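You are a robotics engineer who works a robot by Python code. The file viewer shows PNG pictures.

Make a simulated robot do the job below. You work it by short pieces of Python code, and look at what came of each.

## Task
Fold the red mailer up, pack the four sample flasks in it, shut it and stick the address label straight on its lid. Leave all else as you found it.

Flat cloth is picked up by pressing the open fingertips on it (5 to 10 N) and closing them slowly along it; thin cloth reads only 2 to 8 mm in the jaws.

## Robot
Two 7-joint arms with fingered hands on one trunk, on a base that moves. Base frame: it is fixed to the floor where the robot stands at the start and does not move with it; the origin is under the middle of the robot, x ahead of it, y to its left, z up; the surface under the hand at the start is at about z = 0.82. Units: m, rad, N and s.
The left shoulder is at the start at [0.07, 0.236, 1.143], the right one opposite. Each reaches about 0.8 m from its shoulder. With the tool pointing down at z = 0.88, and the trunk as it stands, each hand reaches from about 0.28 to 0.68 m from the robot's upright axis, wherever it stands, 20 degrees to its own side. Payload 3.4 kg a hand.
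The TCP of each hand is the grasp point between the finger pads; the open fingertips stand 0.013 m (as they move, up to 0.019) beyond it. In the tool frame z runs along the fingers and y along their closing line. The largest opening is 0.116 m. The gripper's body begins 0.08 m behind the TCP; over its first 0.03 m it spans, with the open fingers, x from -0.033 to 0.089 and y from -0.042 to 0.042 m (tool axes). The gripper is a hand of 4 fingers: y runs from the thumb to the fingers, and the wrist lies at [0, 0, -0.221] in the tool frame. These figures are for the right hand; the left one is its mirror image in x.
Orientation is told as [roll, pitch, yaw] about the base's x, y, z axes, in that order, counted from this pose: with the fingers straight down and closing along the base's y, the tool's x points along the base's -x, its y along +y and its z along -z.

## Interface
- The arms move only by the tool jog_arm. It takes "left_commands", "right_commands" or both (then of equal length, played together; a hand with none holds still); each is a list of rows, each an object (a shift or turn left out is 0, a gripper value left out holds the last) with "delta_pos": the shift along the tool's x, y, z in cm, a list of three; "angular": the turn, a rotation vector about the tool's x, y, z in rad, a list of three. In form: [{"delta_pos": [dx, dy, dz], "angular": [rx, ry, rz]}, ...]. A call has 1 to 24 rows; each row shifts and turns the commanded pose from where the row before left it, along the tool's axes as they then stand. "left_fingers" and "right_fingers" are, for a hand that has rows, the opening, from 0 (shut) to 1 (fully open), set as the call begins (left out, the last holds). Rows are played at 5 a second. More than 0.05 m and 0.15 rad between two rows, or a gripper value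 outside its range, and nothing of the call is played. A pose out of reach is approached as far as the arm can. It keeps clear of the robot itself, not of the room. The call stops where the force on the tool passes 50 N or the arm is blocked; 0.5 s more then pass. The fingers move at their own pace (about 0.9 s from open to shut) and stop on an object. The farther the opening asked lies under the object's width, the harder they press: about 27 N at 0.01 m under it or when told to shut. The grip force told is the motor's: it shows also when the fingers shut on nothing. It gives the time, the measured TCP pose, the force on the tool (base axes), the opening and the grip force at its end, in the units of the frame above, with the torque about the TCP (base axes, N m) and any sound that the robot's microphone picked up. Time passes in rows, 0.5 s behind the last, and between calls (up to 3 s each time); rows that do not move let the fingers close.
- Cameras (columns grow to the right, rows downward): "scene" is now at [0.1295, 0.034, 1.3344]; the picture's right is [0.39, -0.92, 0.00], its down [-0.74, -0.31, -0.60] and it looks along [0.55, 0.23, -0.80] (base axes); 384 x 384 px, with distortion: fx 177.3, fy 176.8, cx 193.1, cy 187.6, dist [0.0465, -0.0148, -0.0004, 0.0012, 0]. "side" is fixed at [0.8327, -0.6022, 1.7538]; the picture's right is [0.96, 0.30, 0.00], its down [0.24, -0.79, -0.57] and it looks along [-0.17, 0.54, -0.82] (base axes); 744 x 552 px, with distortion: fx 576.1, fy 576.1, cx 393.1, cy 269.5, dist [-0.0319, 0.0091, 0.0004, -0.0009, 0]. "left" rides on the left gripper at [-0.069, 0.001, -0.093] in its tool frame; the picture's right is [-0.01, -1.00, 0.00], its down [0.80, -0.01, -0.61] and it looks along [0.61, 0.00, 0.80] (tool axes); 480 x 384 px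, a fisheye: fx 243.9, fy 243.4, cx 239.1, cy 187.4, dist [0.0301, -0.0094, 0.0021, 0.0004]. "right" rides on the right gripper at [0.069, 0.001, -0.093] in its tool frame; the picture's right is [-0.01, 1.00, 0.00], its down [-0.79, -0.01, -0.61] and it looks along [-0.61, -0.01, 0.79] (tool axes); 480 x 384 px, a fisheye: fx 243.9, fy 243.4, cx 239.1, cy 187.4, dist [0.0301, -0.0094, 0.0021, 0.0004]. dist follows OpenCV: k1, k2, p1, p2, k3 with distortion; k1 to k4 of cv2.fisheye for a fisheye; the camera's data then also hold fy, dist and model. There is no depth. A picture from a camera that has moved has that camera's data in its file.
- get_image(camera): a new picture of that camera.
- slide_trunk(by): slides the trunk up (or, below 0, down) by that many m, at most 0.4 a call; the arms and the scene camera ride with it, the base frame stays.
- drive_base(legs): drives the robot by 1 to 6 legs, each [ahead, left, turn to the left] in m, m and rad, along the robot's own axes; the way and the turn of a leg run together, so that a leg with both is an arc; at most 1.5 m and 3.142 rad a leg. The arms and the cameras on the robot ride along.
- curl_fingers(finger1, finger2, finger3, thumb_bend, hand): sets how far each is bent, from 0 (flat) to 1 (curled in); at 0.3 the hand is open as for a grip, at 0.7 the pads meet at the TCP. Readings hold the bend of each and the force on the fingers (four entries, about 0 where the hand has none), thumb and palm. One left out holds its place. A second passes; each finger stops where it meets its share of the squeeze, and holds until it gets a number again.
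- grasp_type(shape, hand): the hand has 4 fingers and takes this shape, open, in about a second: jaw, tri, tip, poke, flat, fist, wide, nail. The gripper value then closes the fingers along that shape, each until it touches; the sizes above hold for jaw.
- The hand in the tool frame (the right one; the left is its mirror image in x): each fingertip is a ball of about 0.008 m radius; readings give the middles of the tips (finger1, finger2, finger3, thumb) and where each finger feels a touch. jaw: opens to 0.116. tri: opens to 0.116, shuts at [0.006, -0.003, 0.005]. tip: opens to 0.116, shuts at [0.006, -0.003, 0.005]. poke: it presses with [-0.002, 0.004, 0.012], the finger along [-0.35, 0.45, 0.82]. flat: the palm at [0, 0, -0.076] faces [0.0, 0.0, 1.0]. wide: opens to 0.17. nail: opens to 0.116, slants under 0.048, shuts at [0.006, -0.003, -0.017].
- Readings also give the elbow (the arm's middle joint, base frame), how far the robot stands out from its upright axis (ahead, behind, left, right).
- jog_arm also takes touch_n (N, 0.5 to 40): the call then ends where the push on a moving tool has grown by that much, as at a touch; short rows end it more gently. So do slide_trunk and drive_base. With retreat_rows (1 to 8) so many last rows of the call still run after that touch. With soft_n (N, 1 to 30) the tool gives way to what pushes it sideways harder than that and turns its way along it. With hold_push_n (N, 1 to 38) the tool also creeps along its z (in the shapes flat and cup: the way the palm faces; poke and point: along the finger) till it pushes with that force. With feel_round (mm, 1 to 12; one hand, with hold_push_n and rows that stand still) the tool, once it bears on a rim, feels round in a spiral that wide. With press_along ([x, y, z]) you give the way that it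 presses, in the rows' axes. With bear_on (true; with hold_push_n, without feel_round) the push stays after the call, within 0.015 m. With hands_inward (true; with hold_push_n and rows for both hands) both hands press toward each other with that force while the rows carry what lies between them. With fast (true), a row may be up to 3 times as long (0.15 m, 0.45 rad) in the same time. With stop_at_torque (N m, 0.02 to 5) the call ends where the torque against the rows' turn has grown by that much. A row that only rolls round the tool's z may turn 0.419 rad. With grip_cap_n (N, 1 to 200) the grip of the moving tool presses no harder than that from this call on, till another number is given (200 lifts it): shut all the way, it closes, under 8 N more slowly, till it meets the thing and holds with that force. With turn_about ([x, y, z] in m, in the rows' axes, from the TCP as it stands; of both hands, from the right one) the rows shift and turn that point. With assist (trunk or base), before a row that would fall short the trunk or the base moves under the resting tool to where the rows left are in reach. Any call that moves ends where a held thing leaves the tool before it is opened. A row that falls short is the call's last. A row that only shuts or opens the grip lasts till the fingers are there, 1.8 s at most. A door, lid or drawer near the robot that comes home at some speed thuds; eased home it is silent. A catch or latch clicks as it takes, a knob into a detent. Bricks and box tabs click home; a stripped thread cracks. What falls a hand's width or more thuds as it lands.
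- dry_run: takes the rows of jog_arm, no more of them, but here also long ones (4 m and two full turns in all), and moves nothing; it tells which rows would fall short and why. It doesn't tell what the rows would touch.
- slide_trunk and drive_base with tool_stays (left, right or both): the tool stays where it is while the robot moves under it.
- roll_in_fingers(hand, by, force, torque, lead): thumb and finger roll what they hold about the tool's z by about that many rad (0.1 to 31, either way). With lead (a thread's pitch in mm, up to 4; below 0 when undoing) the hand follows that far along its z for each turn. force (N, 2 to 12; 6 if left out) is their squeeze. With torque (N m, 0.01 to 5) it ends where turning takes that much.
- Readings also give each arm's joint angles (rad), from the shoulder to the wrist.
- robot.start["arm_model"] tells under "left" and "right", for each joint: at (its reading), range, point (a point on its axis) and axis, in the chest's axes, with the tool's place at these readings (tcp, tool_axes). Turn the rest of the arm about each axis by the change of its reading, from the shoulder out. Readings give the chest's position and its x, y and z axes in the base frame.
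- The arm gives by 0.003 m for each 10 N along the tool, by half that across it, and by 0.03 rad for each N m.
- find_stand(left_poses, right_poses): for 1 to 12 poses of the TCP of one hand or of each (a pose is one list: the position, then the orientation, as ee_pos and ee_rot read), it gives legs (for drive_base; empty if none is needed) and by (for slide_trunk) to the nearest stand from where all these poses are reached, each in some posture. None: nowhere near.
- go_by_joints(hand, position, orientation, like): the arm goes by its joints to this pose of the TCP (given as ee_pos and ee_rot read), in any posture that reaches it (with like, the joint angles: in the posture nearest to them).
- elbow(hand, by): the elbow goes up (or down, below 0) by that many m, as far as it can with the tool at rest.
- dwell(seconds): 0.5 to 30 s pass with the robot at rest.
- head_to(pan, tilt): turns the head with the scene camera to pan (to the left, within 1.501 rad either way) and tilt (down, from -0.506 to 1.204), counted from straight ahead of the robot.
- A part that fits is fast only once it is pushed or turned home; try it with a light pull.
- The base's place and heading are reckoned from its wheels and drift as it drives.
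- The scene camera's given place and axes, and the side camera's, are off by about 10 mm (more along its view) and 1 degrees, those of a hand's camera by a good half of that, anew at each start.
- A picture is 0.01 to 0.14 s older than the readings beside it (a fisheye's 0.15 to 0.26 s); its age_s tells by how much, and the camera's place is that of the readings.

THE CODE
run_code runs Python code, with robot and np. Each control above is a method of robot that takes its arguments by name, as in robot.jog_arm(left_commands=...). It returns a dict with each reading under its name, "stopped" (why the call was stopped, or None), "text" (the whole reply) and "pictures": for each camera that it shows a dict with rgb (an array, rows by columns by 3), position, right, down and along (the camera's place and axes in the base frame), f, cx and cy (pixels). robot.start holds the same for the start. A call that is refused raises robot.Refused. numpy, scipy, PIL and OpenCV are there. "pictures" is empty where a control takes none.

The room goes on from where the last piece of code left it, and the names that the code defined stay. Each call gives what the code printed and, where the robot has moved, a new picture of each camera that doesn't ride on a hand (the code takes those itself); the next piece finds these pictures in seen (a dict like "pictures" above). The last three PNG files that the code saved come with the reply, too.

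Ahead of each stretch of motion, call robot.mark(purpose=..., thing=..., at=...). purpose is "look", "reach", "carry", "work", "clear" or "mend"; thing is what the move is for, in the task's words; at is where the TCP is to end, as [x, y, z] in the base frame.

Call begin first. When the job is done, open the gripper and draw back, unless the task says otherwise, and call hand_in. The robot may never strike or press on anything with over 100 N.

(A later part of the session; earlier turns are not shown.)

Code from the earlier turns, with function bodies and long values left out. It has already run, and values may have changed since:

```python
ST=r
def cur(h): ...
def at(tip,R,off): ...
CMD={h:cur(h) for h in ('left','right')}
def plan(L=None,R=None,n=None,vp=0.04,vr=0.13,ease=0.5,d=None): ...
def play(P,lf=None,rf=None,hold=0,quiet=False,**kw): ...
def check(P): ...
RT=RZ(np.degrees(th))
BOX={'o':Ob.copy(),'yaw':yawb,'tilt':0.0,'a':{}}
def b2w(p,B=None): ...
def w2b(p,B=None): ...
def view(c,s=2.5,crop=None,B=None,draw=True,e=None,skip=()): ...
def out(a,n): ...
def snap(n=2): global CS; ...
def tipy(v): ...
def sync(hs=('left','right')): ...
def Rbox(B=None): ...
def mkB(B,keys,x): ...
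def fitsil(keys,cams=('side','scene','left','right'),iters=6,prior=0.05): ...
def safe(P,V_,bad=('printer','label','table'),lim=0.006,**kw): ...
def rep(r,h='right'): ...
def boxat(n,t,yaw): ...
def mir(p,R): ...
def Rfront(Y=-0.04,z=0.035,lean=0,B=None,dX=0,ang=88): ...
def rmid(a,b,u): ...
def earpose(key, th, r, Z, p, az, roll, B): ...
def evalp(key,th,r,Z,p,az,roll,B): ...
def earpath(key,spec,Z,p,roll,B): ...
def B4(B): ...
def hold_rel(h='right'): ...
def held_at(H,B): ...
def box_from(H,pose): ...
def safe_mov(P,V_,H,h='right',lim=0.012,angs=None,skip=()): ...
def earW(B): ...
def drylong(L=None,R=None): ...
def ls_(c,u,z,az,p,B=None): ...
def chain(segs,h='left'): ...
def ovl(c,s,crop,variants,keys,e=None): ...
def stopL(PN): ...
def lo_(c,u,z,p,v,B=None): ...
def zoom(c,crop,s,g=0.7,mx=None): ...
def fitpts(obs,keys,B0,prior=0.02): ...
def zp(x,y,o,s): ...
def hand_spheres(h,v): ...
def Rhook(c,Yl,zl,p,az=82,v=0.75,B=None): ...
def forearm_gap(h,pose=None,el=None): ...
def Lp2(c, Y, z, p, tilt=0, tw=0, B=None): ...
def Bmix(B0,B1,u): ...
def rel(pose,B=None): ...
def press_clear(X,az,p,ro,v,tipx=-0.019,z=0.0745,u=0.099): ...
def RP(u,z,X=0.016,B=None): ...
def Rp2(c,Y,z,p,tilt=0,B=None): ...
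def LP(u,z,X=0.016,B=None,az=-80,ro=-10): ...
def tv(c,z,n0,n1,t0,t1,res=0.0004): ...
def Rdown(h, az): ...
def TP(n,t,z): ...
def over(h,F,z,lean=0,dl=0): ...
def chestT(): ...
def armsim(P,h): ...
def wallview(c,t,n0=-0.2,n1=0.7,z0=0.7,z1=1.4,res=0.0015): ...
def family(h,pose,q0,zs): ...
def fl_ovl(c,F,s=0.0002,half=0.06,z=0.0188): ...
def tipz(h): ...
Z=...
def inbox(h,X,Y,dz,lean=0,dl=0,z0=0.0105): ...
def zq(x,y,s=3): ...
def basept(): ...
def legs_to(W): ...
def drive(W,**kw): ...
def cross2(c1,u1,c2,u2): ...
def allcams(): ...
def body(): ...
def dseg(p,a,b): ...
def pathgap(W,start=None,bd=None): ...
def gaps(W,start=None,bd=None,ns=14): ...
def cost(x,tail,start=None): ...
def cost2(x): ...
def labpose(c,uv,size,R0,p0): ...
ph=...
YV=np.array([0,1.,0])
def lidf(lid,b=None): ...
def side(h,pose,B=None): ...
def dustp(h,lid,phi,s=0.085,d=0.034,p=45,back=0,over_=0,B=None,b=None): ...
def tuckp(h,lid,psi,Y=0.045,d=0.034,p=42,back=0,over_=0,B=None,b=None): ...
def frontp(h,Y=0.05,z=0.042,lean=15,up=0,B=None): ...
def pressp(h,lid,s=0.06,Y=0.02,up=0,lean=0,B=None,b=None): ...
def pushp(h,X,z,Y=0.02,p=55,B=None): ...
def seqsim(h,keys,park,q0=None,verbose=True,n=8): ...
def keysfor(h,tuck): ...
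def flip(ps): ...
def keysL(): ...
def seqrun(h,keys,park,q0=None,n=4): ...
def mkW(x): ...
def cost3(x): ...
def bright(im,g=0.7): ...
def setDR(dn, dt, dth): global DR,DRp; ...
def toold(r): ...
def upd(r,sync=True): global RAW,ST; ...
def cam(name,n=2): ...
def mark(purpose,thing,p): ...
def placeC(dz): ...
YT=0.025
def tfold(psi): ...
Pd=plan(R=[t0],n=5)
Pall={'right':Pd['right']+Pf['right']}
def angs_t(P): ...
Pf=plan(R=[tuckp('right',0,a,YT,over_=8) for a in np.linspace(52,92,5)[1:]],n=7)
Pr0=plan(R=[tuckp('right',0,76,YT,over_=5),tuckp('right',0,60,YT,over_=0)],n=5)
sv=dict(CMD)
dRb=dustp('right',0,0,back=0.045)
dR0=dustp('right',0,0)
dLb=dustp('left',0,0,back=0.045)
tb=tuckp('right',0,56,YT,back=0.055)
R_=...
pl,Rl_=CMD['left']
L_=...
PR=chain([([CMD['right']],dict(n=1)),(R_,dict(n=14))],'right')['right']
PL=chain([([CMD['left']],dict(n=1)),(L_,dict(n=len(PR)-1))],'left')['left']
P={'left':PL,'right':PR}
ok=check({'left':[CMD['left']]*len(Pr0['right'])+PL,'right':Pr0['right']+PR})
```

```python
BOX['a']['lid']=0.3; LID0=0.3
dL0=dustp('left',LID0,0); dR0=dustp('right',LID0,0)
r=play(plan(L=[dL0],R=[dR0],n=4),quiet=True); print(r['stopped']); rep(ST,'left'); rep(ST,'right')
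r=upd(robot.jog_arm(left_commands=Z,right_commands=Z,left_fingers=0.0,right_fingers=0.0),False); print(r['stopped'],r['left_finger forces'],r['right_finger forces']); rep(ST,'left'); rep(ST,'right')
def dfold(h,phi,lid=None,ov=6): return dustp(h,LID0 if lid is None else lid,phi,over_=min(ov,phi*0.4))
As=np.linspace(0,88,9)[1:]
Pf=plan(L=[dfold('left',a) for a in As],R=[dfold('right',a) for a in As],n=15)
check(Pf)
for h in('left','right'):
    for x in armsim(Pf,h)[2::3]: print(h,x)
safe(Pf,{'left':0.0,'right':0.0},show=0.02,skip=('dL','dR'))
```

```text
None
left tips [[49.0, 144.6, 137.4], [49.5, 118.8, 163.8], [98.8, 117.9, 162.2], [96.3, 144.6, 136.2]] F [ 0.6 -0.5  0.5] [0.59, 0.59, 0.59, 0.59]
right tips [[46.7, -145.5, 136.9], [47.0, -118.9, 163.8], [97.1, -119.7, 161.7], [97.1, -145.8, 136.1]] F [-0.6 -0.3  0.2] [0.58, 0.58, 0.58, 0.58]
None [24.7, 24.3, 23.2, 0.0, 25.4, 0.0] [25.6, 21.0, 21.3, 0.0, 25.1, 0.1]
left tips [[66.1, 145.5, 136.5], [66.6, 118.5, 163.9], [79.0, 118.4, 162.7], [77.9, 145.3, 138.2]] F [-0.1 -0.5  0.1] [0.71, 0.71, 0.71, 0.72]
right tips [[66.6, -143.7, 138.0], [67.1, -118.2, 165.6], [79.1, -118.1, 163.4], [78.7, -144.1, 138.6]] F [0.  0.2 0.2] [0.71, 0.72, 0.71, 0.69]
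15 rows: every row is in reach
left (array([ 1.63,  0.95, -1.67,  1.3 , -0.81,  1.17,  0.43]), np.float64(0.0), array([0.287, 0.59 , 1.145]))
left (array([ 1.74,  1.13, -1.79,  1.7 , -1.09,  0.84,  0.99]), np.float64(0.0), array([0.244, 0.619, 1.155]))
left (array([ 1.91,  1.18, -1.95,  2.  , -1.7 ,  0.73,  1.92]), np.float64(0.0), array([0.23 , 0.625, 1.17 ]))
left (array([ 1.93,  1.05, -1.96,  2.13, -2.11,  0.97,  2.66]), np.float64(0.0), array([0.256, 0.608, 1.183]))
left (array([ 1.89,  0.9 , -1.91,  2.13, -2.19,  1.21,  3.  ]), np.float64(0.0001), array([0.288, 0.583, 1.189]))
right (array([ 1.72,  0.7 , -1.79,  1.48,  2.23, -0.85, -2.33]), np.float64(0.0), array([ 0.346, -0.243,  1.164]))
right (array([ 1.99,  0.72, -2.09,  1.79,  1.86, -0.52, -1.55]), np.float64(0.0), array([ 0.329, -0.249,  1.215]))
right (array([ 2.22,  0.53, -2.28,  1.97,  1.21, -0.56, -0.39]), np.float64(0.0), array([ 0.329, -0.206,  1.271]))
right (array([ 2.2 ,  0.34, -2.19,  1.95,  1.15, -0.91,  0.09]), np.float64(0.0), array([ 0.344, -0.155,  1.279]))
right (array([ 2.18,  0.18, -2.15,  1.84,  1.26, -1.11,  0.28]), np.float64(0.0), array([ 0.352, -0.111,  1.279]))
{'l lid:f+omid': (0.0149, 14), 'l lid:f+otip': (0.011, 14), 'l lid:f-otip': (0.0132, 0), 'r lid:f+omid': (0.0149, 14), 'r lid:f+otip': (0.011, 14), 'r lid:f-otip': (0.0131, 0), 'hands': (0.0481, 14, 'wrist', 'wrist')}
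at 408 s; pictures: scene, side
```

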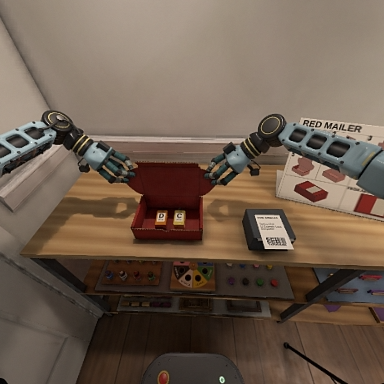

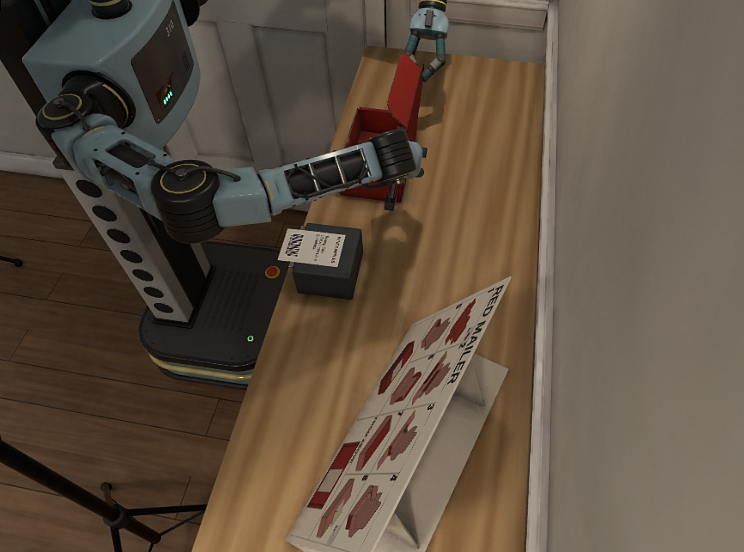

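```python
Pf=plan(L=[dfold('left',a,ov=5) for a in np.linspace(0,79,9)[1:]],R=[dfold('right',a,ov=5) for a in np.linspace(0,81,9)[1:]],n=14)
if check(Pf):
    mark('work','red mailer: dust flaps',Pf['right'][-1][0])
    r=play(Pf,hold=0); rep(ST,'left'); rep(ST,'right'); print(r['left_moment'],r['right_moment'],(np.array(ST['left_elbow'])@RT).round(3))
snap(3); BOX['a'].update(dL=79,dR=81)
out(np.hstack([bright(view(CS['left'],1.6)),bright(view(CS['right'],1.6))]),'b.png')
out(np.hstack([view(CS['scene'],6,(110,120,250,255)),view(CS['side'],4.5,(300,30,460,210))]),'a.png')
```

```text
14 rows: every row is in reach
t: 411.9
left_ee_pos: [0.5641, 0.3824, 0.9767]
left_ee_rot: [0.001, 0.748, 3.136]
left_wrist_force: [0.5, -1.2, -1.1]
left_finger_gap: 0.0002
left_grasp_force: 26.9
left_finger forces: [24.1, 28.0, 22.4, 0.0, 27.8, 0.0]
left_touch: [[-0.0185, 0.002, 0.0035], [0.0186, 0.0032, 0.0051], [0.0175, 0.0009, 0.0036], [-0.018, -0.0014, 0.0034]]
left_joint angles: [1.916, 1.005, -1.944, 2.145, -2.164, 1.047, 2.789]
left_elbow: [0.2209, 0.618, 1.1889]
right_ee_pos: [0.5832, 0.1771, 0.9761]
right_ee_rot: [-0.007, -0.744, 0.175]
right_wrist_force: [-0.3, 1.1, -0.7]
right_finger_gap: 0.0044
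right_grasp_force: 27.1
right_finger forces: [25.7, 24.7, 20.5, 0.0, 28.1, 0.0]
right_touch: [[0.0182, 0.0001, 0.0042], [-0.0187, 0.0025, 0.0028], [-0.0186, -0.0011, 0.0023], [0.0192, -0.0028, 0.0032]]
right_joint angles: [2.079, 0.339, -2.066, 1.925, 1.115, -1.105, 0.138]
right_elbow: [0.3874, -0.1281, 1.2578]
left joints allow a turn about the tool's z of: [6.109, -0.175]
right joints allow a turn about the tool's z of: [4.014, -3.316]
left off plan mm [-1.   0.6 -0.5] deg 0.3
right off plan mm [-1.9 -1.3 -1.1] deg 0.5
left tips [[22.6, 97.9, 138.5], [50.4, 94.5, 164.9], [51.9, 106.8, 164.1], [25.3, 109.4, 140.3]] F [ 0.4 -1.2 -1.1] [0.71, 0.7, 0.72, 0.72]
right tips [[21.4, -99.7, 139.1], [47.8, -94.1, 166.3], [49.5, -107.9, 163.8], [22.0, -111.5, 138.8]] F [-0.2  1.1 -0.7] [0.72, 0.71, 0.71, 0.69]
[0.11, 0.07, -0.18] [-0.11, 0.04, 0.17] [0.266 0.606 1.189]
at 412 s; pictures: scene, side, b.png, a.png
```

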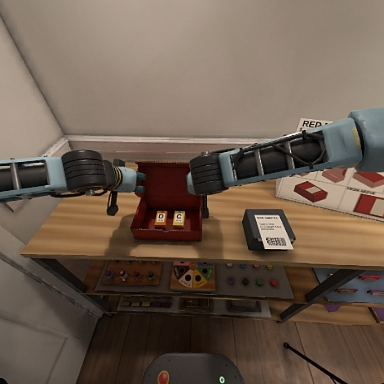

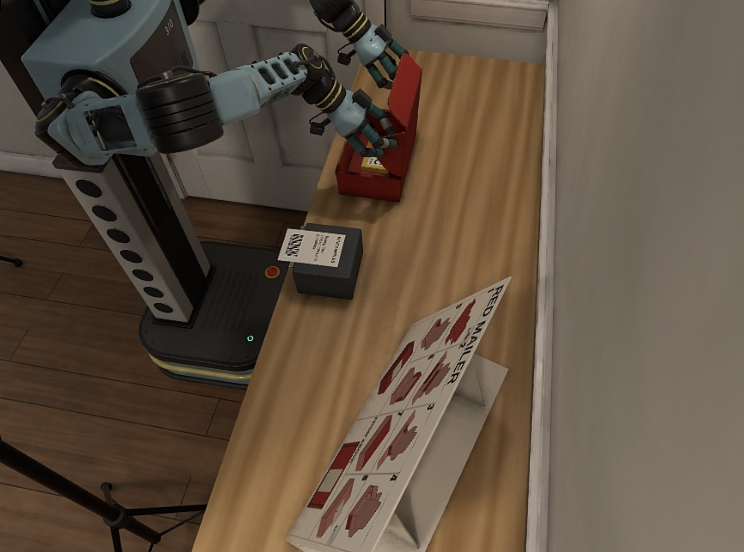

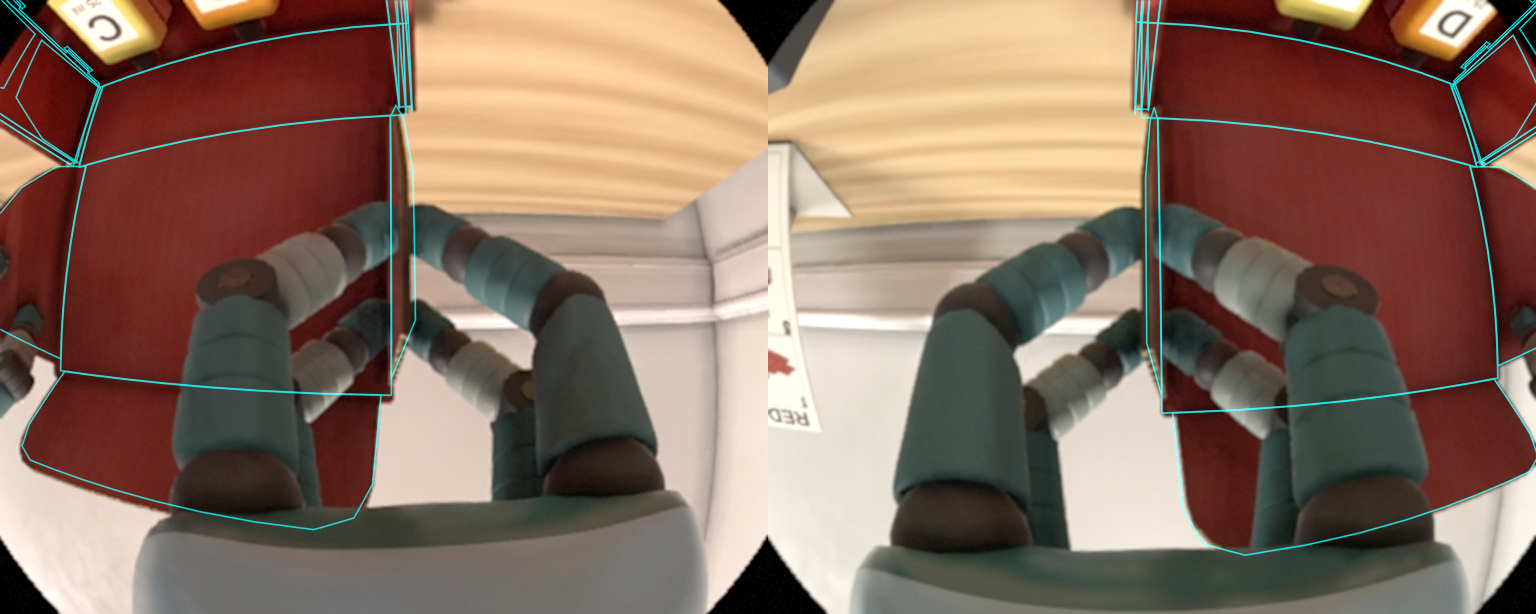

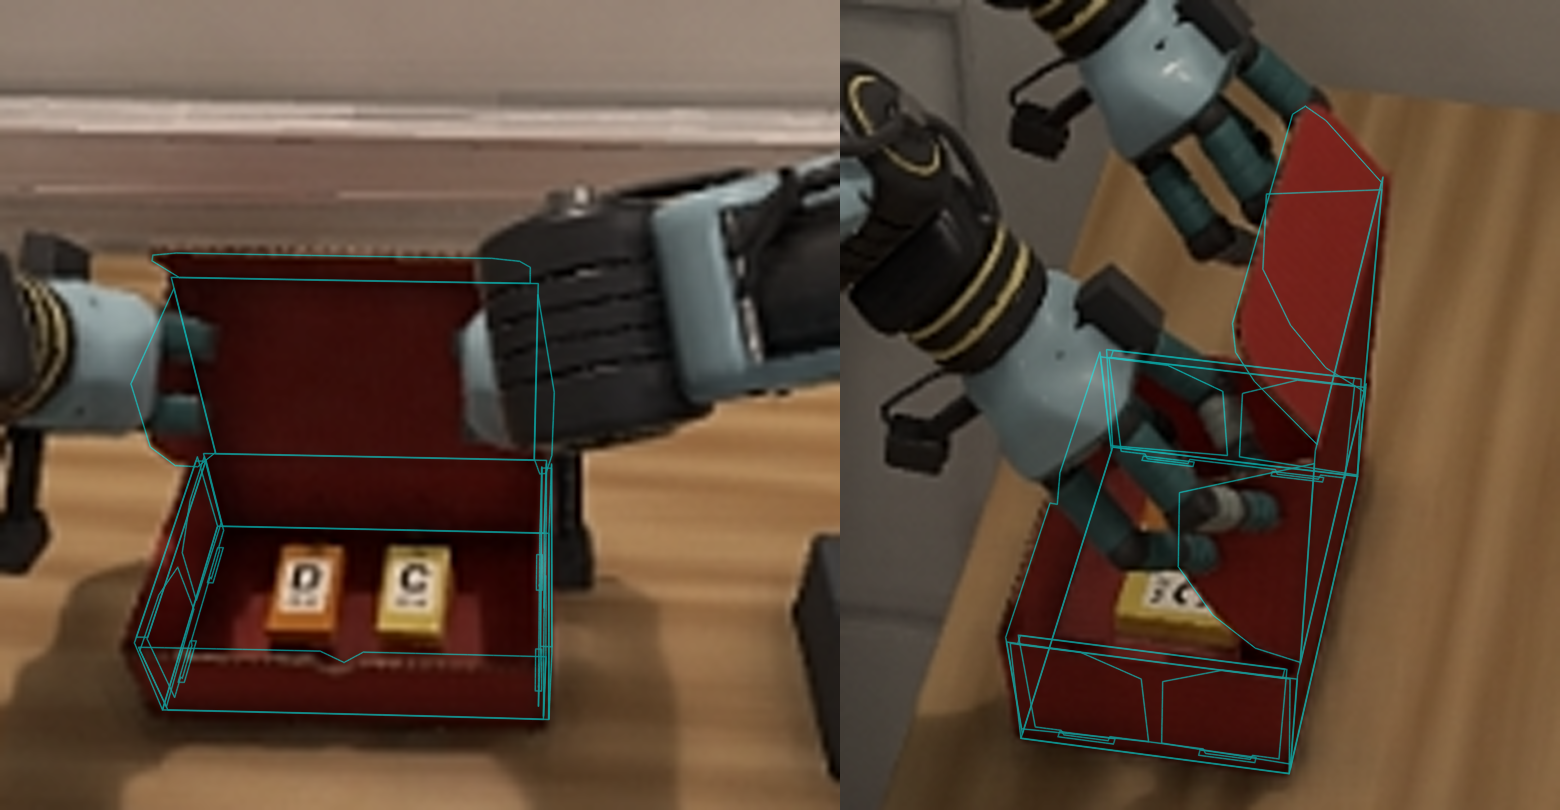

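```python
VL=0.5; RPL=dustp('left',LID0,-6)[1]
def pushL(lid,phi,d=None,s=0.087,off=0.0088,R=None):
    d=0.048-0.007*np.radians(max(0,phi-40)) if d is None else d
    Hg,es,en=lidf(lid); f=np.radians(phi); ed=np.cos(f)*YV+np.sin(f)*en; ef=-np.sin(f)*YV+np.cos(f)*en
    return at(b2w(Hg+s*es+0.096*YV+d*ed-off*ef),RPL if R is None else R,[0.019,-tipy(VL),0.005])
sv=dict(CMD)
Pa=plan(L=[dfold('left',65,ov=3),dfold('left',50,ov=0)],R=[dfold('right',66,ov=3),dfold('right',52,ov=1)],n=5)
for h in Pa: CMD[h]=Pa[h][-1]
Ra=CMD['left'][1]
Pb=plan(L=[(dustp('left',LID0,42,d=0.046,s=0.083,over_=-12)[0],rmid(Ra,RPL,0.35)),pushL(LID0,24,R=rmid(Ra,RPL,0.8)),pushL(LID0,31)],n=8)
safe(Pb,{'left':[0.2,0.4,VL],'right':0.0},angs=[{'dL':40,'dR':52}]*8,show=0.015)
CMD['left']=Pb['left'][-1]
ph=[45,60,75,91]
Pc=plan(L=[pushL(LID0,a) for a in ph],R=[dfold('right',a,ov=6) for a in (56,68,80,91)],n=7)
for h in Pc: CMD[h]=Pc[h][-1]
lids=[8,16,24,32,40,47]
Pd=plan(L=[pushL(l,91) for l in lids],R=[dfold('right',91,l,ov=6) for l in lids],n=9)
safe(Pd,{'left':VL,'right':0.0},angs=[{'dL':91,'dR':91,'lid':l} for l in np.interp(range(9),[0,1,7,8],[3,8,43,47])],show=0.015,skip=('dL','dR'))
CMD.update(sv)
n_b=len(Pb['left']); Pall={'left':Pa['left']+Pb['left']+Pc['left']+Pd['left'],'right':Pa['right']+[Pa['right'][-1]]*n_b+Pc['right']+Pd['right']}
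check(Pall)
for h in('left','right'):
    for x in armsim(Pall,h)[::-4][::-1]: print(h,x)
```

```text
Traceback (most recent call last):
  File "code277", line 11, in <module>
    safe(Pb,{'left':[0.2,0.4,VL],'right':0.0},angs=[{'dL':40,'dR':52}]*8,show=0.015)
    ~~~~^^^^^^^^^^^^^^^^^^^^^^^^^^^^^^^^^^^^^^^^^^^^^^^^^^^^^^^^^^^^^^^^^^^^^^^^^^^^
  File "code48", line 5, in safe
    with contextlib.redirect_stdout(s): clearance(P,V_,lim=kw.pop('show',0.008),**kw)
                                        ~~~~~~~~~^^^^^^^^^^^^^^^^^^^^^^^^^^^^^^^^^^^^
  File "code29", line 31, in clearance
    PN=panels(dict(B['a'],**angs[i]) if angs else B['a']); SP={}
                            ~~~~^^^
IndexError: list index out of range
at 412 s; pictures: none, as the robot has not moved
```

```python
CMD.update(sv); print(CMD['left'][0]-cur('left')[0],CMD['right'][0]-cur('right')[0])
try:
    for h in Pa: CMD[h]=Pa[h][-1]
    safe(Pb,{'left':[0.2,0.4,VL],'right':0.0},angs=[{'dL':40,'dR':52}]*30,show=0.015)
    CMD['left']=Pb['left'][-1]
    ph=[45,60,75,91]
    Pc=plan(L=[pushL(LID0,a) for a in ph],R=[dfold('right',a,ov=6) for a in (56,68,80,91)],n=7)
    for h in Pc: CMD[h]=Pc[h][-1]
    lids=[8,16,24,32,40,47]
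    Pd=plan(L=[pushL(l,91) for l in lids],R=[dfold('right',91,l,ov=6) for l in lids],n=9)
    def lid_of(ps):
        q=w2b(ps[0]+ps[1][:,2]*0.005)-lidf(0)[0]; return np.degrees(np.arctan2(q[2],q[0])-np.arctan2(0.034,0.085))-BOX['a']['b']
    safe(Pd,{'left':VL,'right':0.0},angs=[{'dL':91,'dR':91,'lid':lid_of(ps)} for ps in Pd['right']],show=0.015,skip=('dL','dR'))
    print([round(lid_of(ps),1) for ps in Pd['right']])
finally: CMD.update(sv)
n_b=len(Pb['left']); Pall={'left':Pa['left']+Pb['left']+Pc['left']+Pd['left'],'right':Pa['right']+[Pa['right'][-1]]*n_b+Pc['right']+Pd['right']}
print(len(Pa['left']),n_b,len(Pc['left']),len(Pd['left'])); check(Pall)
for h in('left','right'):
    for x in armsim(Pall,h)[::-4][::-1]: print(h,x)
```

```text
[ 0.0009735  -0.00059602  0.0004947 ] [0.00185608 0.00127899 0.00110352]
{'l dL:f-cmid': (0.0088, 0), 'l dL:f-ctip': (0.0042, 0), 'l dL:f+otip': (0.014, 0), 'l dL:f-omid': (0.0115, 0), 'l dL:f-otip': (0.007, 0), 'hands': (0.1619, 0, 'f+omid', 'f+omid')}
{'r lid:f+omid': (0.0141, 0), 'r lid:f+otip': (0.0107, 8), 'r lid:f-otip': (0.0143, 0), 'hands': (0.1354, 0, 'f-otip', 'f+cmid'), 'r oR:f-cmid': (0.0073, 8), 'r oR:f-ctip': (0.009, 8), 'r sR:f-cmid': (0.0073, 8), 'r sR:f-ctip': (0.0083, 8), 'r iR:f-cmid': (0.0087, 8), 'r iR:f-ctip': (0.0083, 8), 'r table:cam': (0.0117, 8), 'r f:f+cprox': (0.0085, 8), 'r f:f-cprox': (0.0137, 8), 'r efR:f-cmid': (0.0121, 8), 'r oR:f-cprox': (0.0128, 8), 'r sR:f+ctip': (0.0149, 8), 'r sR:f-cprox': (0.014, 8), 'r iR:f+ctip': (0.0149, 8)}
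[np.float64(3.7), np.float64(8.4), np.float64(14.1), np.float64(20.4), np.float64(26.9), np.float64(33.2), np.float64(38.9), np.float64(43.6), np.float64(47.0)]
5 9 7 9
30 rows: every row is in reach
left (array([ 1.92,  1.11, -1.97,  2.1 , -2.  ,  0.84,  2.41]), np.float64(0.0), array([0.242, 0.617, 1.18 ]))
left (array([ 1.87,  1.17, -1.93,  1.87, -1.33,  0.71,  1.39]), np.float64(0.0), array([0.229, 0.625, 1.17 ]))
left (array([ 1.71,  1.11, -1.79,  1.53, -0.82,  1.05,  0.5 ]), np.float64(0.0), array([0.248, 0.617, 1.155]))
left (array([ 1.63,  0.92, -1.74,  1.16, -0.69,  1.46,  0.03]), np.float64(0.0), array([0.29 , 0.586, 1.148]))
left (array([ 1.65,  0.99, -1.74,  1.33, -0.71,  1.39,  0.11]), np.float64(0.0), array([0.275, 0.598, 1.15 ]))
left (array([ 1.65,  1.01, -1.75,  1.42, -0.72,  1.33,  0.15]), np.float64(0.0), array([0.271, 0.601, 1.15 ]))
left (array([ 1.62,  1.11, -1.77,  1.58, -0.75,  1.25,  0.16]), np.float64(0.0), array([0.248, 0.617, 1.143]))
left (array([ 1.58,  1.15, -1.8 ,  1.64, -0.77,  1.18,  0.12]), np.float64(0.0), array([0.238, 0.623, 1.135]))
right (array([ 2.08,  0.47, -2.1 ,  1.97,  1.08, -0.91, -0.08]), np.float64(0.0), array([ 0.348, -0.187,  1.252]))
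right (array([ 2.09,  0.63, -2.17,  1.94,  1.27, -0.58, -0.64]), np.float64(0.0), array([ 0.331, -0.229,  1.243]))
right (array([ 2.09,  0.63, -2.17,  1.94,  1.27, -0.58, -0.64]), np.float64(0.0), array([ 0.331, -0.229,  1.243]))
right (array([ 2.09,  0.63, -2.17,  1.94,  1.27, -0.58, -0.64]), np.float64(0.0), array([ 0.331, -0.229,  1.243]))
right (array([ 2.08,  0.41, -2.09,  1.95,  1.09, -0.99,  0.02]), np.float64(0.0), array([ 0.353, -0.172,  1.255]))
right (array([ 2.06,  0.19, -2.07,  1.85,  1.11, -1.26,  0.37]), np.float64(0.0), array([ 0.364, -0.113,  1.257]))
right (array([ 2.01, -0.  , -2.25,  2.04,  0.68, -1.56,  0.89]), np.float64(0.0), array([ 0.371, -0.062,  1.24 ]))
right (array([ 1.81, -0.25, -2.47,  1.92,  0.47, -1.9 ,  1.16]), np.float64(0.0), array([ 0.373, -0.   ,  1.18 ]))
at 412 s; pictures: scene, side
```

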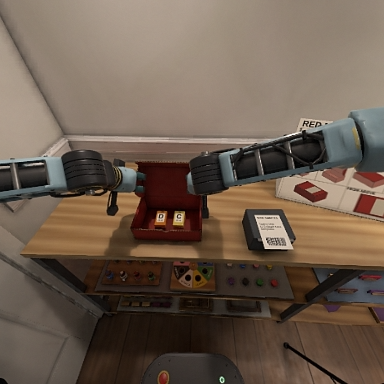

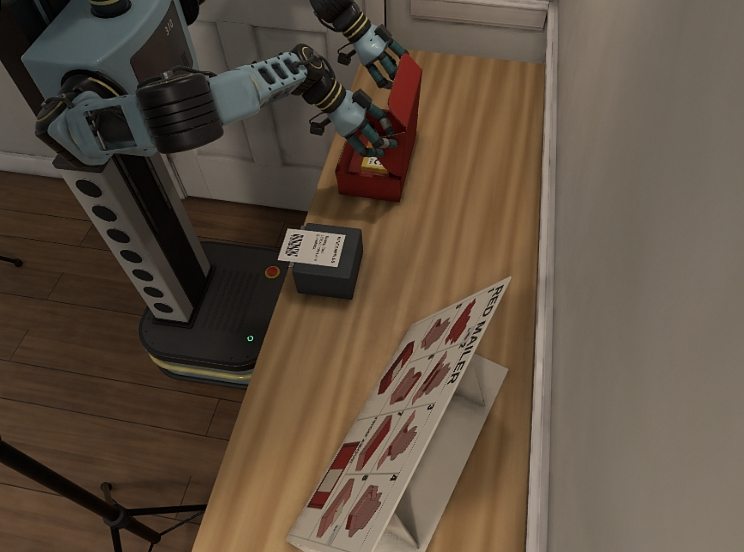

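```python
mark('work','red mailer: dust flaps',Pb['left'][-1][0])
r=play(Pa,quiet=True); print(r['stopped'],r['left_moment'],r['right_moment'],r['left_wrist_force'],r['right_wrist_force'])
if not r['stopped']:
    r=play(Pb,lf=VL); rep(ST,'left'); rep(ST,'right'); print(r['right_moment'])
snap(3); BOX['a'].update(dL=42,dR=52); Bk=mkB(BOX,[],[]); fitsil(['x','y','yaw','lid','dL','dR'],cams=('scene','side','left','right'))
out(np.hstack([bright(view(CS['left'],1.6)),bright(view(CS['right'],1.6))]),'b.png')
out(np.hstack([view(CS['scene'],6,(110,120,250,255)),view(CS['side'],4.5,(300,30,460,210))]),'a.png')
```

```text
None [0.01, 0.01, 0.0] [0.04, -0.08, 0.0] [-0.82, 0.78, -0.9] [0.59, 0.51, 1.6]
t: 415.7
left_ee_pos: [0.5427, 0.4399, 0.9659]
left_ee_rot: [0.05, 0.792, 1.597]
left_wrist_force: [0.9, -0.3, 0.0]
left_finger_gap: 0.0576
left_grasp_force: 0.0
left_finger forces: [0.0, 0.0, 0.1, 0.0, 0.1, 0.0]
left_joint angles: [1.616, 0.939, -1.698, 1.185, -0.717, 1.461, 0.051]
left_elbow: [0.2433, 0.6039, 1.1438]
right_ee_pos: [0.5931, 0.16, 0.9758]
right_ee_rot: [0.03, -0.749, 0.727]
right_wrist_force: [-0.3, 1.0, 1.4]
right_finger_gap: 0.0044
right_grasp_force: 27.0
right_finger forces: [26.7, 23.3, 22.5, 0.0, 26.7, 0.1]
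right_touch: [[0.0183, -0.0004, 0.0038], [-0.0192, 0.0016, 0.0019], [-0.0183, -0.0012, 0.0022], [0.019, -0.0025, 0.0032]]
right_joint angles: [2.096, 0.649, -2.166, 1.967, 1.262, -0.588, -0.644]
right_elbow: [0.3669, -0.2073, 1.2448]
left joints allow a turn about the tool's z of: [3.142, -3.142]
left off plan mm [-0.8  0.4 -0.5] deg 0.4
left tips [[-16.1, 175.9, 128.3], [-19.0, 149.9, 155.8], [54.7, 142.3, 153.4], [56.2, 168.6, 127.3]] F [ 0.9 -0.4  0. ] [0.5, 0.5, 0.5, 0.5]
right tips [[29.1, -123.6, 139.0], [50.2, -106.9, 165.8], [58.1, -116.6, 163.4], [36.7, -134.0, 138.3]] F [-0.2  1.   1.4] [0.72, 0.71, 0.71, 0.69]
[0.01, -0.03, 0.04]
box n,t [0.5455 0.2337] dz 0.0005 yaw rel -0.0 tilt 0.0 roll 0.0 {'f': 87.5, 'efL': 90.0, 'efR': 90.0, 'b': 87.4, 'lid': -0.4, 'ebR': 90.0, 'tuck': 44.3, 'oR': 90.0, 'sR': 90.0, 'iR': 180.0, 'dL': 42.6, 'oL': 90.0, 'ebL': 90.0, 'sL': 90.0, 'iL': 180.0, 'dR': 68.0}
{'scene': 161, 'side': 128, 'left': 117, 'right': 129} rms 1.34
at 416 s; pictures: scene, side, b.png, a.png
```

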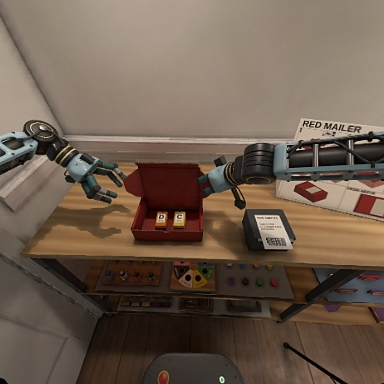

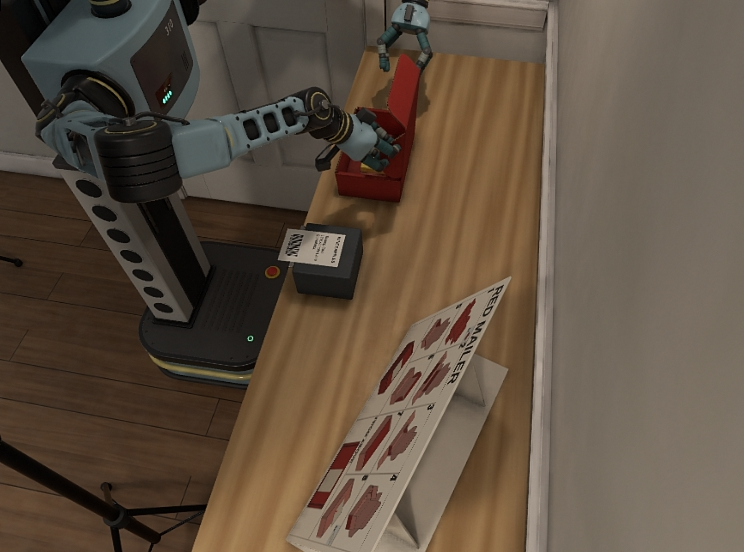

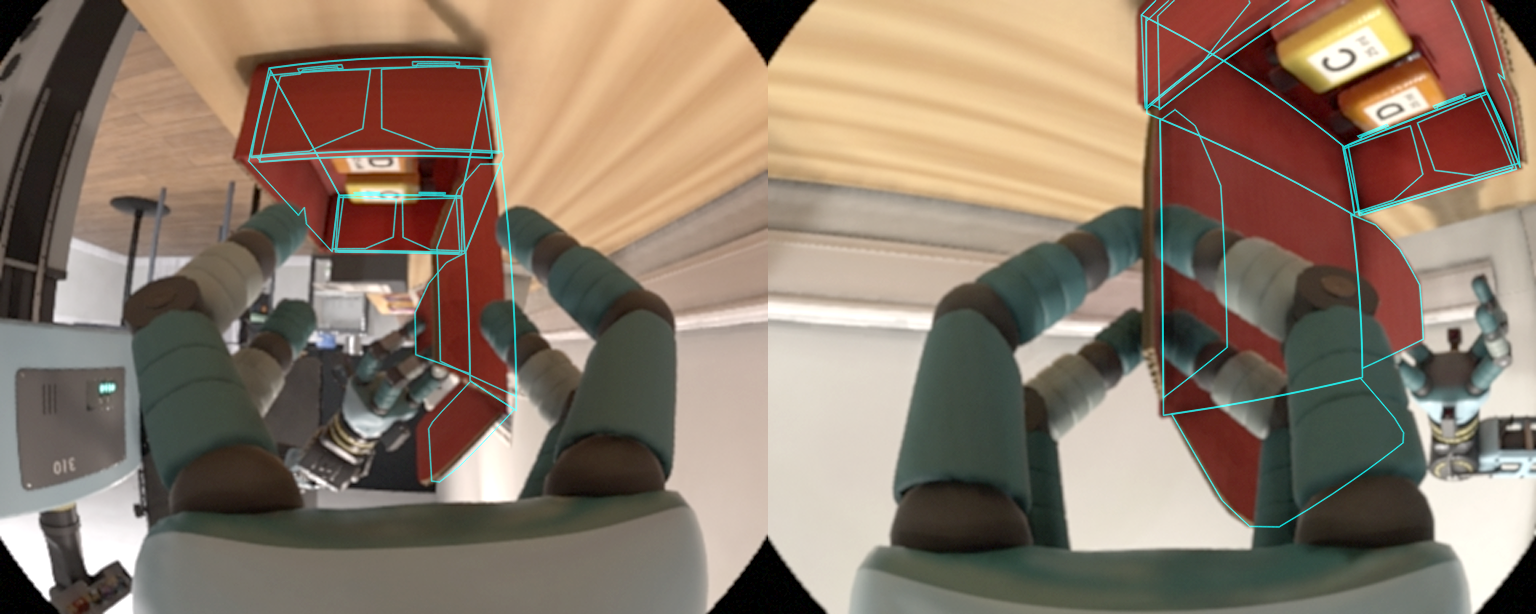

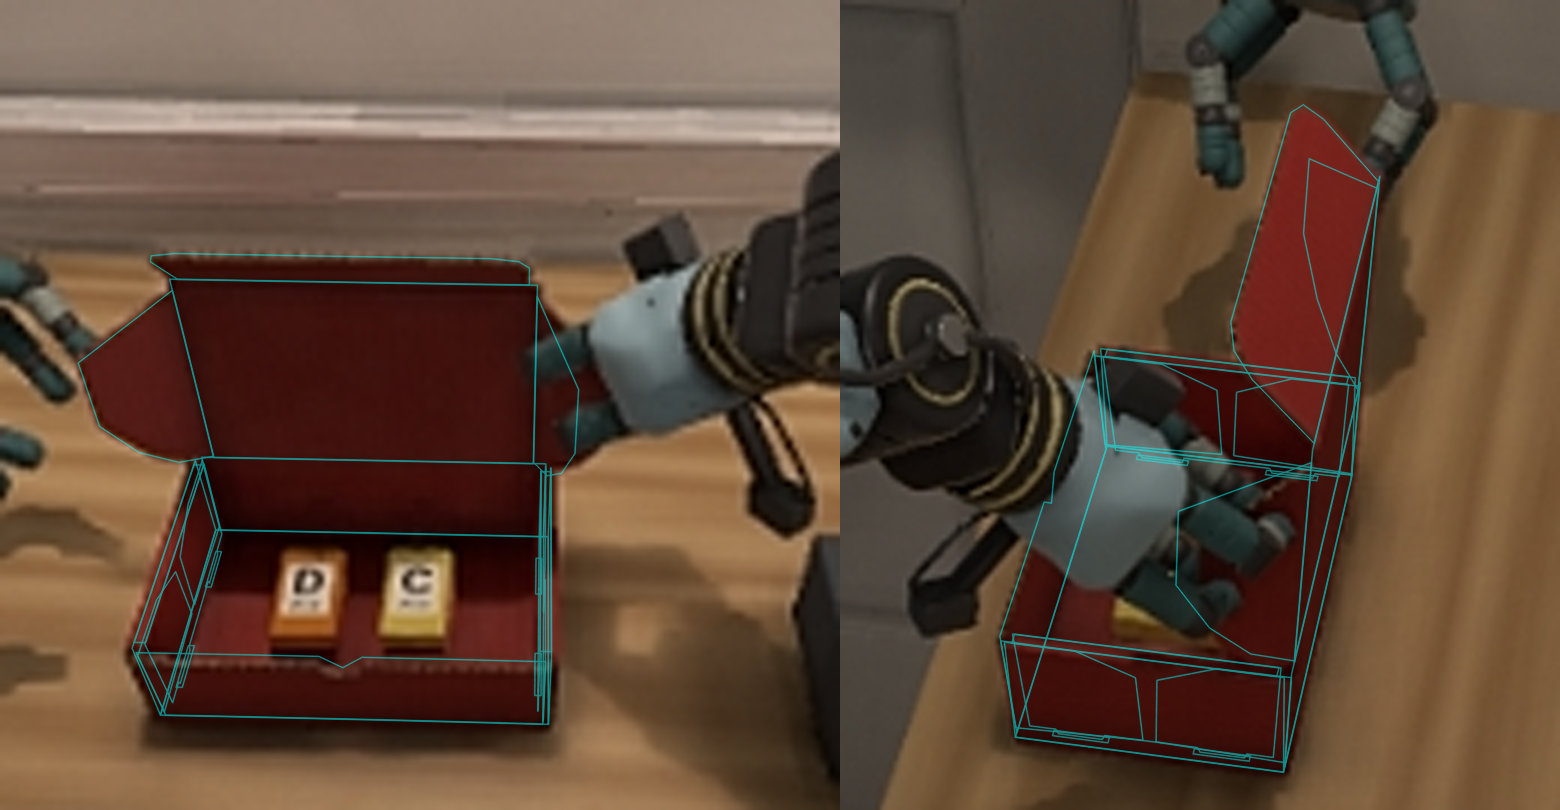

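```python
a_=dict(BOX['a'],dR=52,dL=43,lid=-0.6); BOX.update(boxat(0.5465,0.2336,-0.05)); BOX['a']=a_; LID0=-0.6
print('continuity',((dfold('right',52,ov=1)[0]-CMD['right'][0])*1000).round(1))
Pc=plan(L=[pushL(LID0,a) for a in (45,60,75,91)],R=[dfold('right',a,ov=o) for a,o in ((56,2),(68,4),(80,5),(90,6))],n=8)
if check(Pc):
    r=play(Pc); rep(ST,'left'); rep(ST,'right'); print(r['right_moment'],r.get('left_touch'))
snap(3); BOX['a'].update(dL=91,dR=90)
out(np.hstack([bright(view(CS['left'],1.6)),bright(view(CS['right'],1.6))]),'b.png')
out(np.hstack([view(CS['scene'],6,(110,120,250,255)),view(CS['side'],4.5,(300,30,460,210))]),'a.png')
```

```text
continuity [-0.5  0.3  0.4]
8 rows: every row is in reach
t: 417.9
left_ee_pos: [0.5214, 0.402, 0.968]
left_ee_rot: [0.05, 0.789, 1.604]
left_wrist_force: [-0.5, 1.9, 0.2]
left_finger_gap: 0.0576
left_grasp_force: 0.1
left_finger forces: [0.1, 0.1, 1.8, 0.1, 0.0, 0.0]
left_touch: [-, -, [0.0232, -0.04, 0.0134], -]
left_joint angles: [1.628, 1.012, -1.695, 1.422, -0.747, 1.346, 0.175]
left_elbow: [0.2261, 0.6184, 1.1427]
right_ee_pos: [0.5806, 0.1834, 0.9775]
right_ee_rot: [-0.014, -0.725, 0.003]
right_wrist_force: [0.1, -1.1, 0.0]
right_finger_gap: 0.0044
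right_grasp_force: 26.8
right_finger forces: [26.0, 21.7, 22.3, 0.1, 26.9, 0.0]
right_touch: [[0.0182, -0.0007, 0.0041], [-0.0186, 0.0013, 0.0023], [-0.0182, -0.0016, 0.0028], [0.0189, -0.0031, 0.0037]]
right_joint angles: [2.073, 0.227, -2.042, 1.833, 1.213, -1.23, 0.251]
right_elbow: [0.3887, -0.0954, 1.2575]
left joints allow a turn about the tool's z of: [3.316, -3.142]
right joints allow a turn about the tool's z of: [3.84, -3.316]
left off plan mm [-0.5  2.1  0. ] deg 0.4
right off plan mm [-2.9 -1.1 -0.2] deg 0.4
left tips [[-38.9, 139.8, 130.5], [-41.8, 113.8, 157.9], [31.5, 106.9, 154.5], [33.3, 133.0, 129.5]] F [-0.3  1.9  0.2] [0.5, 0.5, 0.5, 0.5]
right tips [[21.8, -91.8, 140.4], [49.4, -92.0, 167.0], [48.5, -104.5, 164.9], [20.2, -103.2, 140.5]] F [-0.  -1.1  0. ] [0.72, 0.72, 0.71, 0.69]
[-0.03, 0.04, 0.03] [None, None, [0.0232, -0.04, 0.0134], None]
at 418 s; pictures: scene, side, b.png, a.png
```

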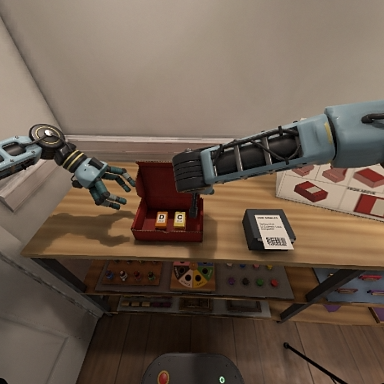

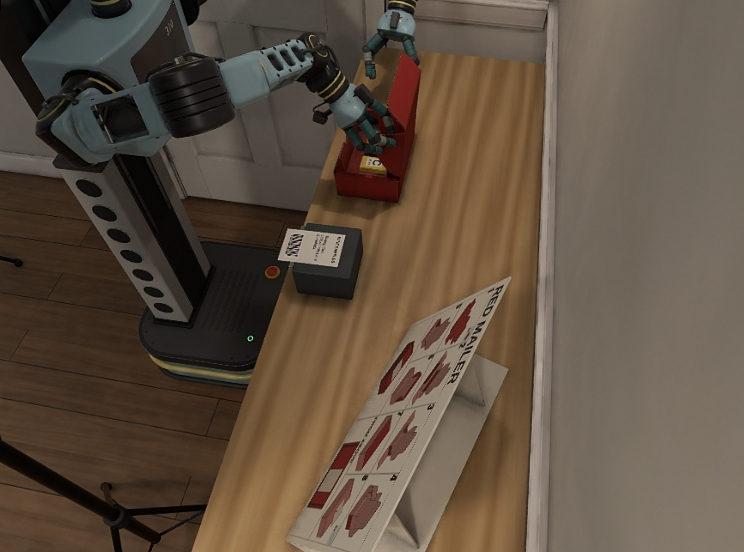

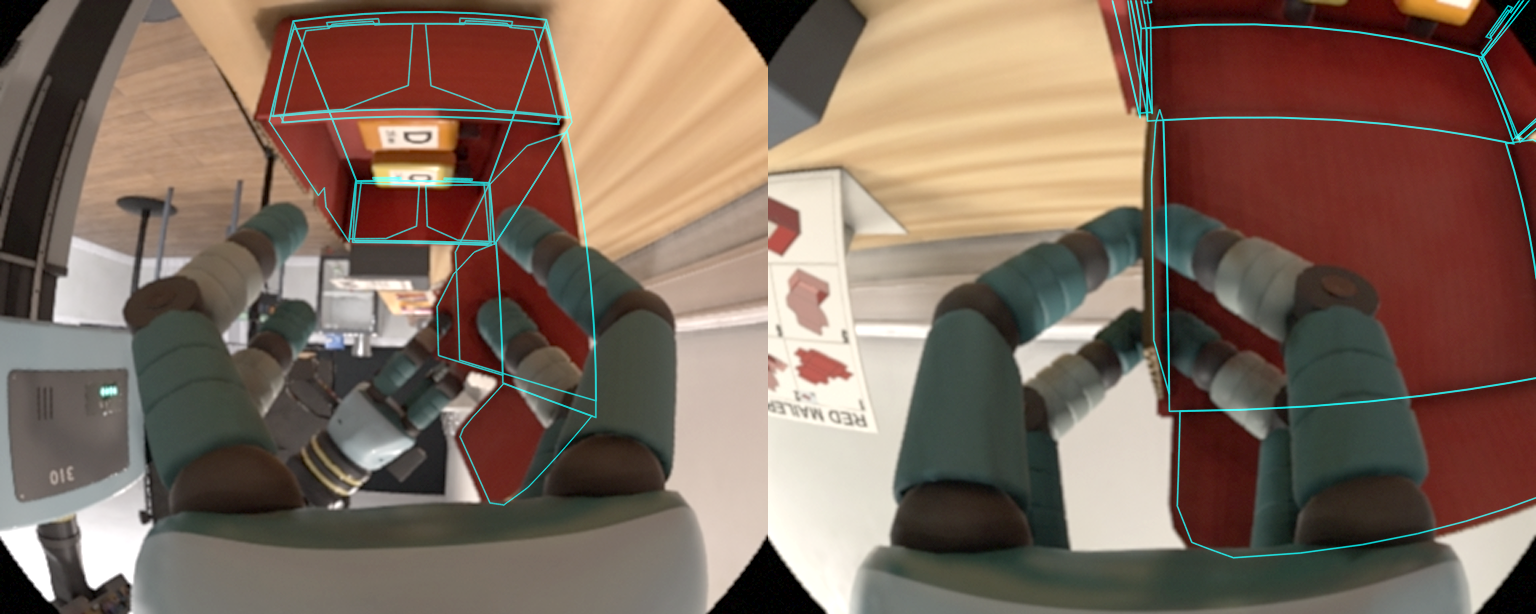

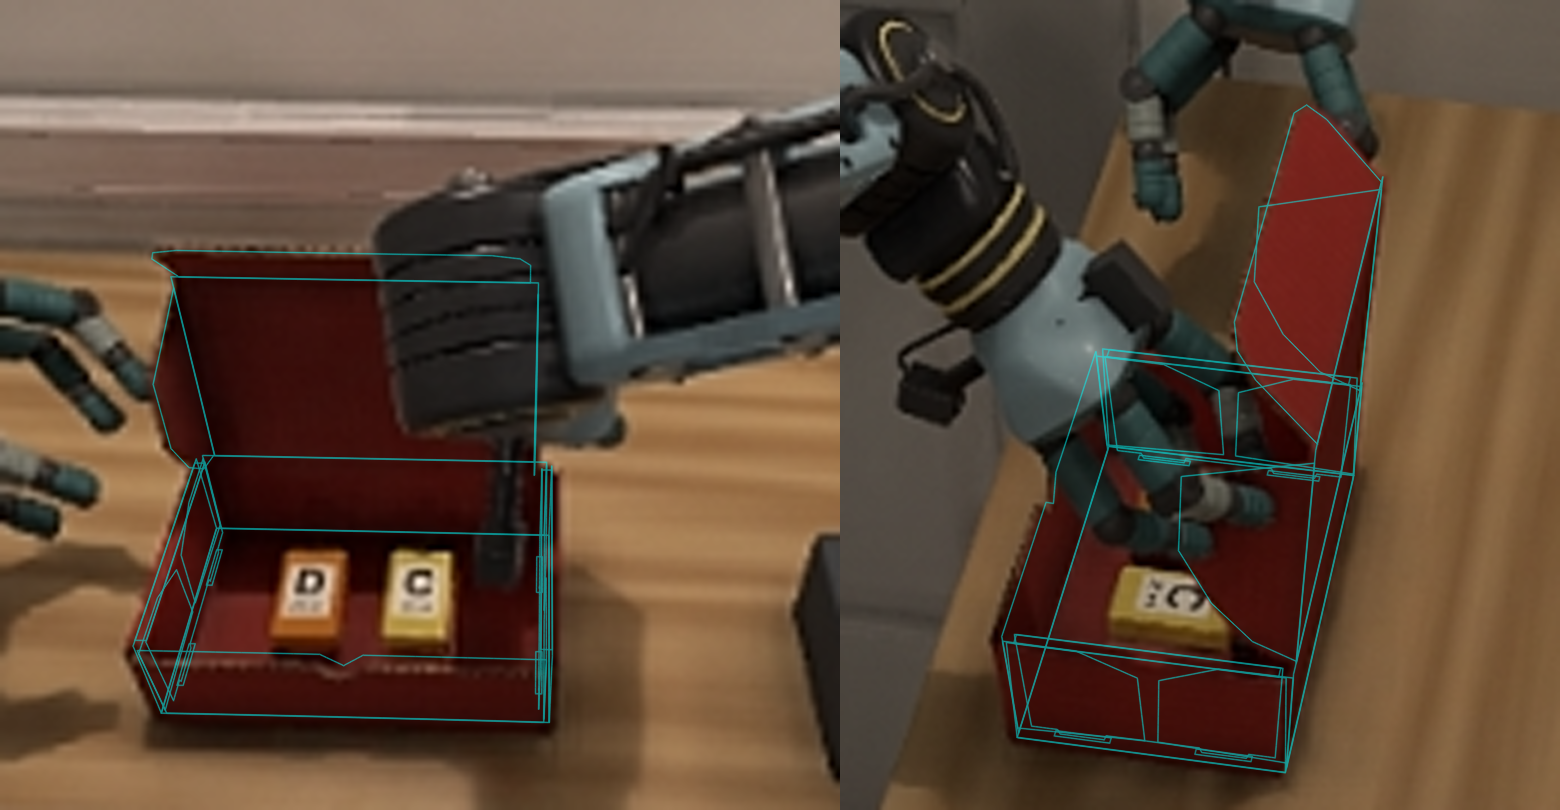

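```python
Bk=mkB(BOX,[],[])
for cams in(('scene',),('left','right'),('side',),('scene','side','left','right')):
    BOX.update(mkB(Bk,[],[])); fitsil(['x','y','yaw','lid'],cams=cams)
rep(ST,'left'); rep(ST,'right')
out(np.hstack([zoom(CS['right'],(190,0,290,140),6,0.6),zoom(CS['scene'],(125,165,160,223),14.5,0.6)[:840]]),'a.png')
out(np.hstack([ovl(CS['scene'],14,(125,155,165,215),[{'dL':84},{'dL':92}],['dL'],e=None),bright(ovl(CS['right'],3,(150,0,430,280),[{'dR':90,'dL':84},{'dR':90,'dL':92}],['dL','dR']))]),'b.png')
```

```text
box n,t [0.5402 0.2316] dz 0.0005 yaw rel -1.7 tilt 0.0 roll 0.0 {'f': 87.5, 'efL': 90.0, 'efR': 90.0, 'b': 87.4, 'lid': -2.1, 'ebR': 90.0, 'tuck': 44.3, 'oR': 90.0, 'sR': 90.0, 'iR': 180.0, 'dL': 91.0, 'oL': 90.0, 'ebL': 90.0, 'sL': 90.0, 'iL': 180.0, 'dR': 90.0}
{'scene': 138} rms 1.52
box n,t [0.5405 0.2372] dz 0.0005 yaw rel -0.6 tilt 0.0 roll 0.0 {'f': 87.5, 'efL': 90.0, 'efR': 90.0, 'b': 87.4, 'lid': -1.2, 'ebR': 90.0, 'tuck': 44.3, 'oR': 90.0, 'sR': 90.0, 'iR': 180.0, 'dL': 91.0, 'oL': 90.0, 'ebL': 90.0, 'sL': 90.0, 'iL': 180.0, 'dR': 90.0}
{'left': 116, 'right': 22} rms 0.67
box n,t [0.5448 0.2311] dz 0.0005 yaw rel -0.6 tilt 0.0 roll 0.0 {'f': 87.5, 'efL': 90.0, 'efR': 90.0, 'b': 87.4, 'lid': -1.3, 'ebR': 90.0, 'tuck': 44.3, 'oR': 90.0, 'sR': 90.0, 'iR': 180.0, 'dL': 91.0, 'oL': 90.0, 'ebL': 90.0, 'sL': 90.0, 'iL': 180.0, 'dR': 90.0}
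{'side': 134} rms 1.24
box n,t [0.5437 0.2329] dz 0.0005 yaw rel -0.9 tilt 0.0 roll 0.0 {'f': 87.5, 'efL': 90.0, 'efR': 90.0, 'b': 87.4, 'lid': -1.4, 'ebR': 90.0, 'tuck': 44.3, 'oR': 90.0, 'sR': 90.0, 'iR': 180.0, 'dL': 91.0, 'oL': 90.0, 'ebL': 90.0, 'sL': 90.0, 'iL': 180.0, 'dR': 90.0}
{'scene': 105, 'side': 123, 'left': 112, 'right': 26} rms 1.26
left tips [[-38.3, 140.0, 130.5], [-40.7, 113.9, 157.9], [32.7, 108.1, 154.5], [34.1, 134.2, 129.5]] F [-0.3  1.9  0.2] [0.5, 0.5, 0.5, 0.5]
right tips [[25.9, -90.7, 140.4], [53.5, -90.4, 167.0], [52.8, -102.9, 164.9], [24.6, -102.1, 140.5]] F [ 0.  -1.1  0. ] [0.72, 0.72, 0.71, 0.69]
at 418 s; pictures: a.png, b.png
```

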